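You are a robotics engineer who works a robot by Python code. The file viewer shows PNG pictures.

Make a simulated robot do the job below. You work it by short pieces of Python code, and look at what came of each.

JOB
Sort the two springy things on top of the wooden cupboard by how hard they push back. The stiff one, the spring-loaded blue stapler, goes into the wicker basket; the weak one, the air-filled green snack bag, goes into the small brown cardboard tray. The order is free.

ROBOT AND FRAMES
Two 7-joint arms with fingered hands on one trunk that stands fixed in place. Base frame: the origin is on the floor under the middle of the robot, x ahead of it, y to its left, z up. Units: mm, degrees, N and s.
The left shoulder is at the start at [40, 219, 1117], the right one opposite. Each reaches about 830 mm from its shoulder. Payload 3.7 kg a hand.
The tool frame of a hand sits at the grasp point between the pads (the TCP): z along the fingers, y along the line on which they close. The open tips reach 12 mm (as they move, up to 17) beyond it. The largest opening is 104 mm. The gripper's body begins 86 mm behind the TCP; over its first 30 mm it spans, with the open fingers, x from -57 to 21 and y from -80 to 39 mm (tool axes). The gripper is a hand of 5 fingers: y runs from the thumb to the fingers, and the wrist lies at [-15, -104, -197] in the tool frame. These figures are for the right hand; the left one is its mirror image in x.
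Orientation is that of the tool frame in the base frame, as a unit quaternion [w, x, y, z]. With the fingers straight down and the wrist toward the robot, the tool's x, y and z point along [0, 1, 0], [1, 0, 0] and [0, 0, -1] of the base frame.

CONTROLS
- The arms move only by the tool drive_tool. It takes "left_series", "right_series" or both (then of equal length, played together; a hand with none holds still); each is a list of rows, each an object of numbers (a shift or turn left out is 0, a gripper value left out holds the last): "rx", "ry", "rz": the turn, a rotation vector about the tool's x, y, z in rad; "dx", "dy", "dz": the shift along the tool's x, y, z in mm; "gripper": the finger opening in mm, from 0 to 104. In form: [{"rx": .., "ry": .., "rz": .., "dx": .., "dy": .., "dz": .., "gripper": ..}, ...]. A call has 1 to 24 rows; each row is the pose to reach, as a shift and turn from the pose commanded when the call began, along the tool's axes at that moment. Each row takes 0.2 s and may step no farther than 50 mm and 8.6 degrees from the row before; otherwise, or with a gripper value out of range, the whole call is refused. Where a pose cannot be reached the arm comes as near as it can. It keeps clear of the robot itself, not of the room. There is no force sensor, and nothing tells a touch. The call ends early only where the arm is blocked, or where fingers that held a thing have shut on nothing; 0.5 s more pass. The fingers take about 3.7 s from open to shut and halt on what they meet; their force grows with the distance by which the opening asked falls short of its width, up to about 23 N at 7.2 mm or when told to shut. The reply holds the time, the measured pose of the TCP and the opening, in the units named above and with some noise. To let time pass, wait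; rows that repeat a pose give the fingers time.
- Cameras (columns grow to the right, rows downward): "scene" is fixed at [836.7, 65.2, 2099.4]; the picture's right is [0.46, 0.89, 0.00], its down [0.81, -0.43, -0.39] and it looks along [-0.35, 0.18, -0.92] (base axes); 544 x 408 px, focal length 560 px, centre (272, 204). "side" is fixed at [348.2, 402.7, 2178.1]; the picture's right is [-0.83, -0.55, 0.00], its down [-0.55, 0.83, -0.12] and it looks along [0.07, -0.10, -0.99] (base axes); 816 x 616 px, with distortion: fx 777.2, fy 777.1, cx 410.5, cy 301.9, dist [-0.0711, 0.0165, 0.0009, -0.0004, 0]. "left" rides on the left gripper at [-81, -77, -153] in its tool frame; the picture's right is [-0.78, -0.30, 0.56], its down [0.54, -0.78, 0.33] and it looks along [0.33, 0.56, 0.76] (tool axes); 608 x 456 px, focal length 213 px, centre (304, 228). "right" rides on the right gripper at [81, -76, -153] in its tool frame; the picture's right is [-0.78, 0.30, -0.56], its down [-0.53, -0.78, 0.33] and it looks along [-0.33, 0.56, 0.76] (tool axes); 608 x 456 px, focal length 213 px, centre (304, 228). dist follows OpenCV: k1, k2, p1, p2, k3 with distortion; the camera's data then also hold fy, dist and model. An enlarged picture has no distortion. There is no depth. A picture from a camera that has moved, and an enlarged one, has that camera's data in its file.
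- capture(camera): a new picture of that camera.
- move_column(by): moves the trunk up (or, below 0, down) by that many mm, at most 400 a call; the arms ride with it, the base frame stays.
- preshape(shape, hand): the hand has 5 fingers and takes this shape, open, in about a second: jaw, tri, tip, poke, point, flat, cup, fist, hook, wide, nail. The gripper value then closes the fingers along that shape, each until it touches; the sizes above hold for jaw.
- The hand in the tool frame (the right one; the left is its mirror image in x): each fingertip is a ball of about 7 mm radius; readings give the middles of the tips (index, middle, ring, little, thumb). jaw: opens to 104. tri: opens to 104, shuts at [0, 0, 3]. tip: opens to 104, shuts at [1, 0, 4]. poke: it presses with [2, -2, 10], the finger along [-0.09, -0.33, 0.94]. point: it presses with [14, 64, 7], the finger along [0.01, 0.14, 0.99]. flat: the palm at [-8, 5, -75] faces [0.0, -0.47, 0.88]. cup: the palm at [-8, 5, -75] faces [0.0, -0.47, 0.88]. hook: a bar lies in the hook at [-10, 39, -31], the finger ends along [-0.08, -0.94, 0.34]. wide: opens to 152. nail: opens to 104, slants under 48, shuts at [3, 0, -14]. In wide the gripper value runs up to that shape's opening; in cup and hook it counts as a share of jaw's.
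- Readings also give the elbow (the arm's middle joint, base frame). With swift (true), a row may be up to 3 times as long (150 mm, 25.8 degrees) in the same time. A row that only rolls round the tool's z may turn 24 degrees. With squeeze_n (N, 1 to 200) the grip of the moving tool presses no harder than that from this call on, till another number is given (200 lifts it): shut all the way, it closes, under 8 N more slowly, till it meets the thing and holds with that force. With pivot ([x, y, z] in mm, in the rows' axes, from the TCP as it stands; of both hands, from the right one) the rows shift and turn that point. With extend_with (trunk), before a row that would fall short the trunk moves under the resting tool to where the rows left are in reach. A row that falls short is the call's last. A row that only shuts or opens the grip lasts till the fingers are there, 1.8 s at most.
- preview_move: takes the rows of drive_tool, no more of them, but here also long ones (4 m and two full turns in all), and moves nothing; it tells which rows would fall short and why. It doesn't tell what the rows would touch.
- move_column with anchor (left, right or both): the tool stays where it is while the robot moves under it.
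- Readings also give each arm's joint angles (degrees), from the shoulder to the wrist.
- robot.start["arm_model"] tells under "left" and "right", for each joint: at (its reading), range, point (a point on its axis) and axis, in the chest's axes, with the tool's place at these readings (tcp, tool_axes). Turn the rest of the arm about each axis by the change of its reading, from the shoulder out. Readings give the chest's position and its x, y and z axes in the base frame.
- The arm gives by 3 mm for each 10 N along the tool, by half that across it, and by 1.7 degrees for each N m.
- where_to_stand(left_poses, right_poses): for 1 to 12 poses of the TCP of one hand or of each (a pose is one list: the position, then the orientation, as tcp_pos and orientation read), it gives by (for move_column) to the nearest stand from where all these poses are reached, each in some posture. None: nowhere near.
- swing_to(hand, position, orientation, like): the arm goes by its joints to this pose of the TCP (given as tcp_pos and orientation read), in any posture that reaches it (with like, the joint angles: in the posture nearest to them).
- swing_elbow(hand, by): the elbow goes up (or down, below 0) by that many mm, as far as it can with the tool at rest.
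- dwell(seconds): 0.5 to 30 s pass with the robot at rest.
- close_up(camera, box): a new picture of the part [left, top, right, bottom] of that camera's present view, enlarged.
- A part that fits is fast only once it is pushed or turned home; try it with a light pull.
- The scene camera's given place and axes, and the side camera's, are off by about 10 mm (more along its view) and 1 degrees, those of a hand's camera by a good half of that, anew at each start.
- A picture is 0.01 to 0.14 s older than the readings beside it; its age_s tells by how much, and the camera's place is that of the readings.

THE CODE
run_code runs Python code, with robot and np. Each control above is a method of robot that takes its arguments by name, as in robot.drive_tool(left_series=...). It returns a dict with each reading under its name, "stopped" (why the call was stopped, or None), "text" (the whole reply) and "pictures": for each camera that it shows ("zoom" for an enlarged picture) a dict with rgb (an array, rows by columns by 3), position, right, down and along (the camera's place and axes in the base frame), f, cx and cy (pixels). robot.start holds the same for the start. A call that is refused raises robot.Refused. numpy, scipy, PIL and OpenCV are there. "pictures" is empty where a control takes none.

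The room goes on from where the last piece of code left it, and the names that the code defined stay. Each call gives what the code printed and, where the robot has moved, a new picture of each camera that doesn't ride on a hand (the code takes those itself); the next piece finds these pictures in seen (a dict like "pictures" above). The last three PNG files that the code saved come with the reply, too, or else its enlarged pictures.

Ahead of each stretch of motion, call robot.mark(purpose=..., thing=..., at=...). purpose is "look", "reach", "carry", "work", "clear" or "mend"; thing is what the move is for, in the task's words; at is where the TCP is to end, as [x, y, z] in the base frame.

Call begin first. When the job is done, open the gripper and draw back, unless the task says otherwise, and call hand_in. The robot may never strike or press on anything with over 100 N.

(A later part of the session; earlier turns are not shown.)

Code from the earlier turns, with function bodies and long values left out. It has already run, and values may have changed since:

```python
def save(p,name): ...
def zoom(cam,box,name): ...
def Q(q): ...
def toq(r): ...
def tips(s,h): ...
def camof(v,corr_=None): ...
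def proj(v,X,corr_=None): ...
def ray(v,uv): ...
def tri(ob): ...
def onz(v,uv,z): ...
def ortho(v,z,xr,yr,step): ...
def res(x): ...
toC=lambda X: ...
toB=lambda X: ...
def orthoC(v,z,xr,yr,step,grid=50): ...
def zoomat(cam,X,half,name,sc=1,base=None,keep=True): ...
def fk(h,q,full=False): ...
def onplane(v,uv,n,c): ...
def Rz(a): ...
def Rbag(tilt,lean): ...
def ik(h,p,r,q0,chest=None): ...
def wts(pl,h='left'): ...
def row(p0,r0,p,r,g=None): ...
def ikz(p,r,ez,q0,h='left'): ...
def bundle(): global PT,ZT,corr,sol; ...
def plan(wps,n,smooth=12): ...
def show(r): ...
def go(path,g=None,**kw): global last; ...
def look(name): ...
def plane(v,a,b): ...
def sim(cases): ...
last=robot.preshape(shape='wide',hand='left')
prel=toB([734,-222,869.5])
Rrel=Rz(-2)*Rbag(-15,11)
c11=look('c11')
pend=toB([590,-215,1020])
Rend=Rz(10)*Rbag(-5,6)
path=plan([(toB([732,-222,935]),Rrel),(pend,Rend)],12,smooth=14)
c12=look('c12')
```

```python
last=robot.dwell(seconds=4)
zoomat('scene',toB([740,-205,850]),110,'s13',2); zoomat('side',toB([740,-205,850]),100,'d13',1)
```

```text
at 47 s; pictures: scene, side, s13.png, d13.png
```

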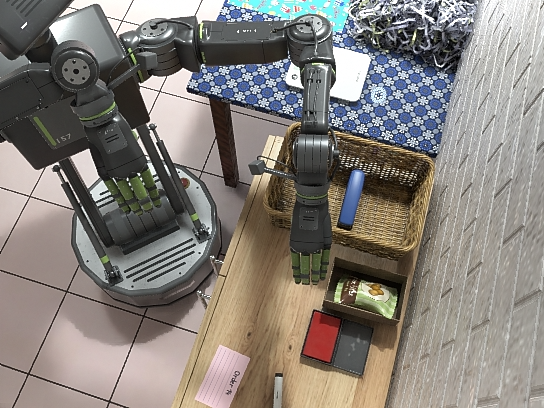

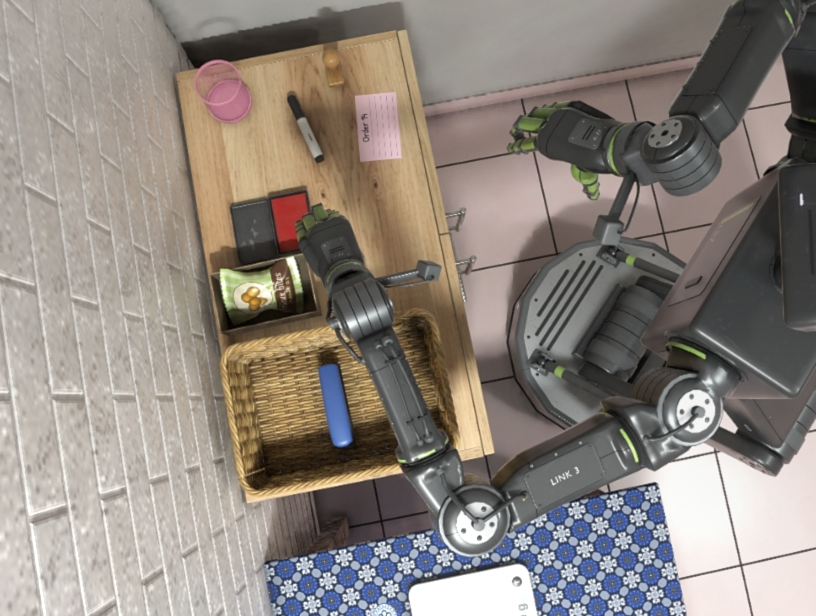

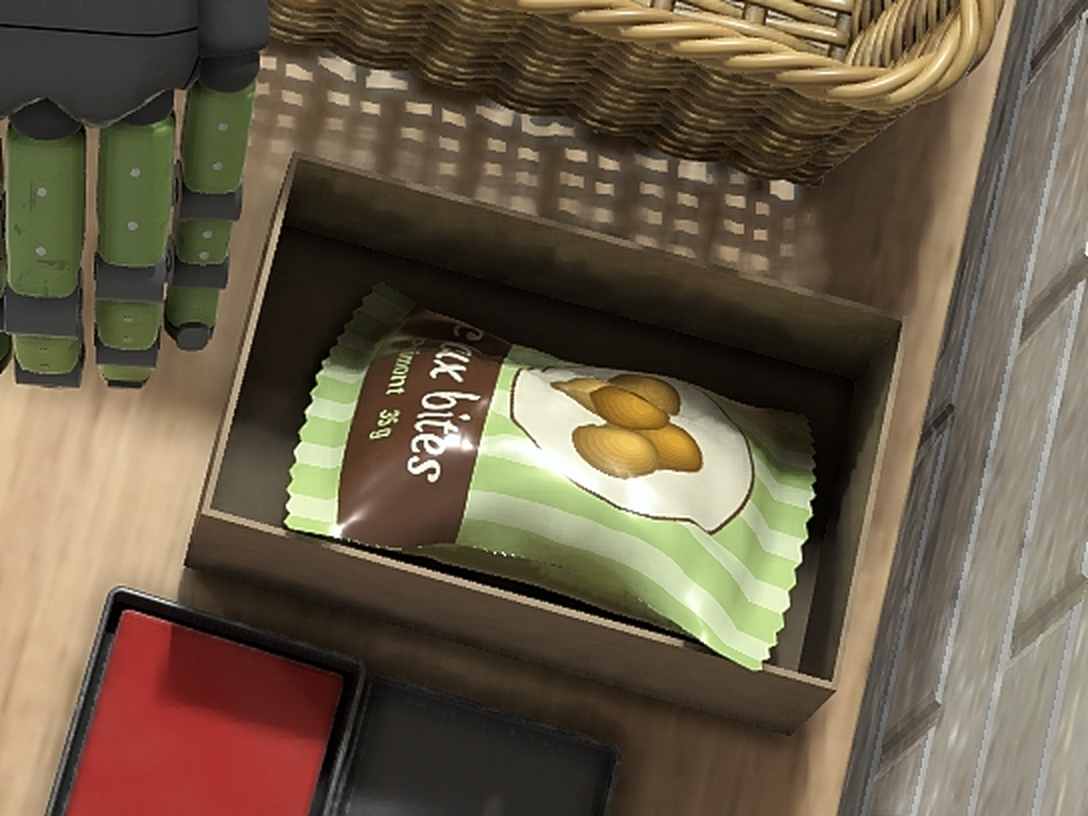

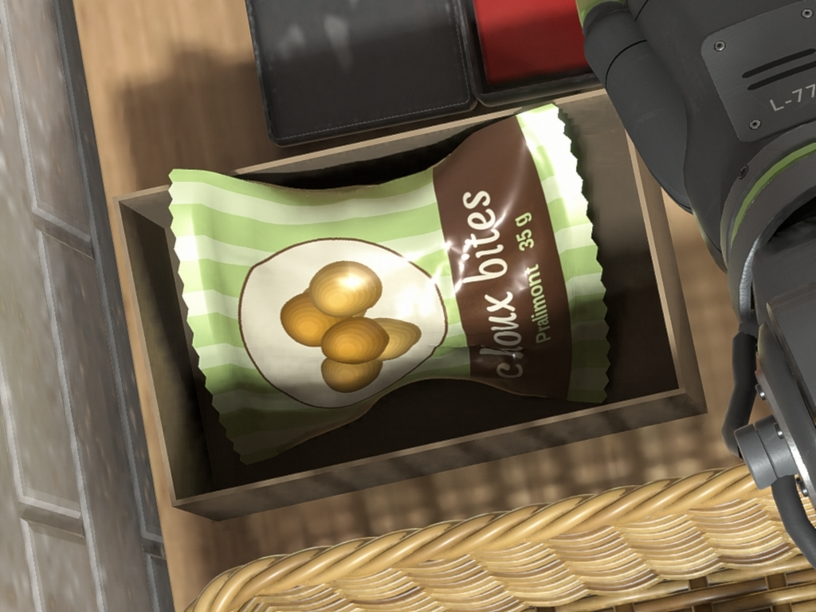

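Request:
hand_in()

```text
Handed in.
```

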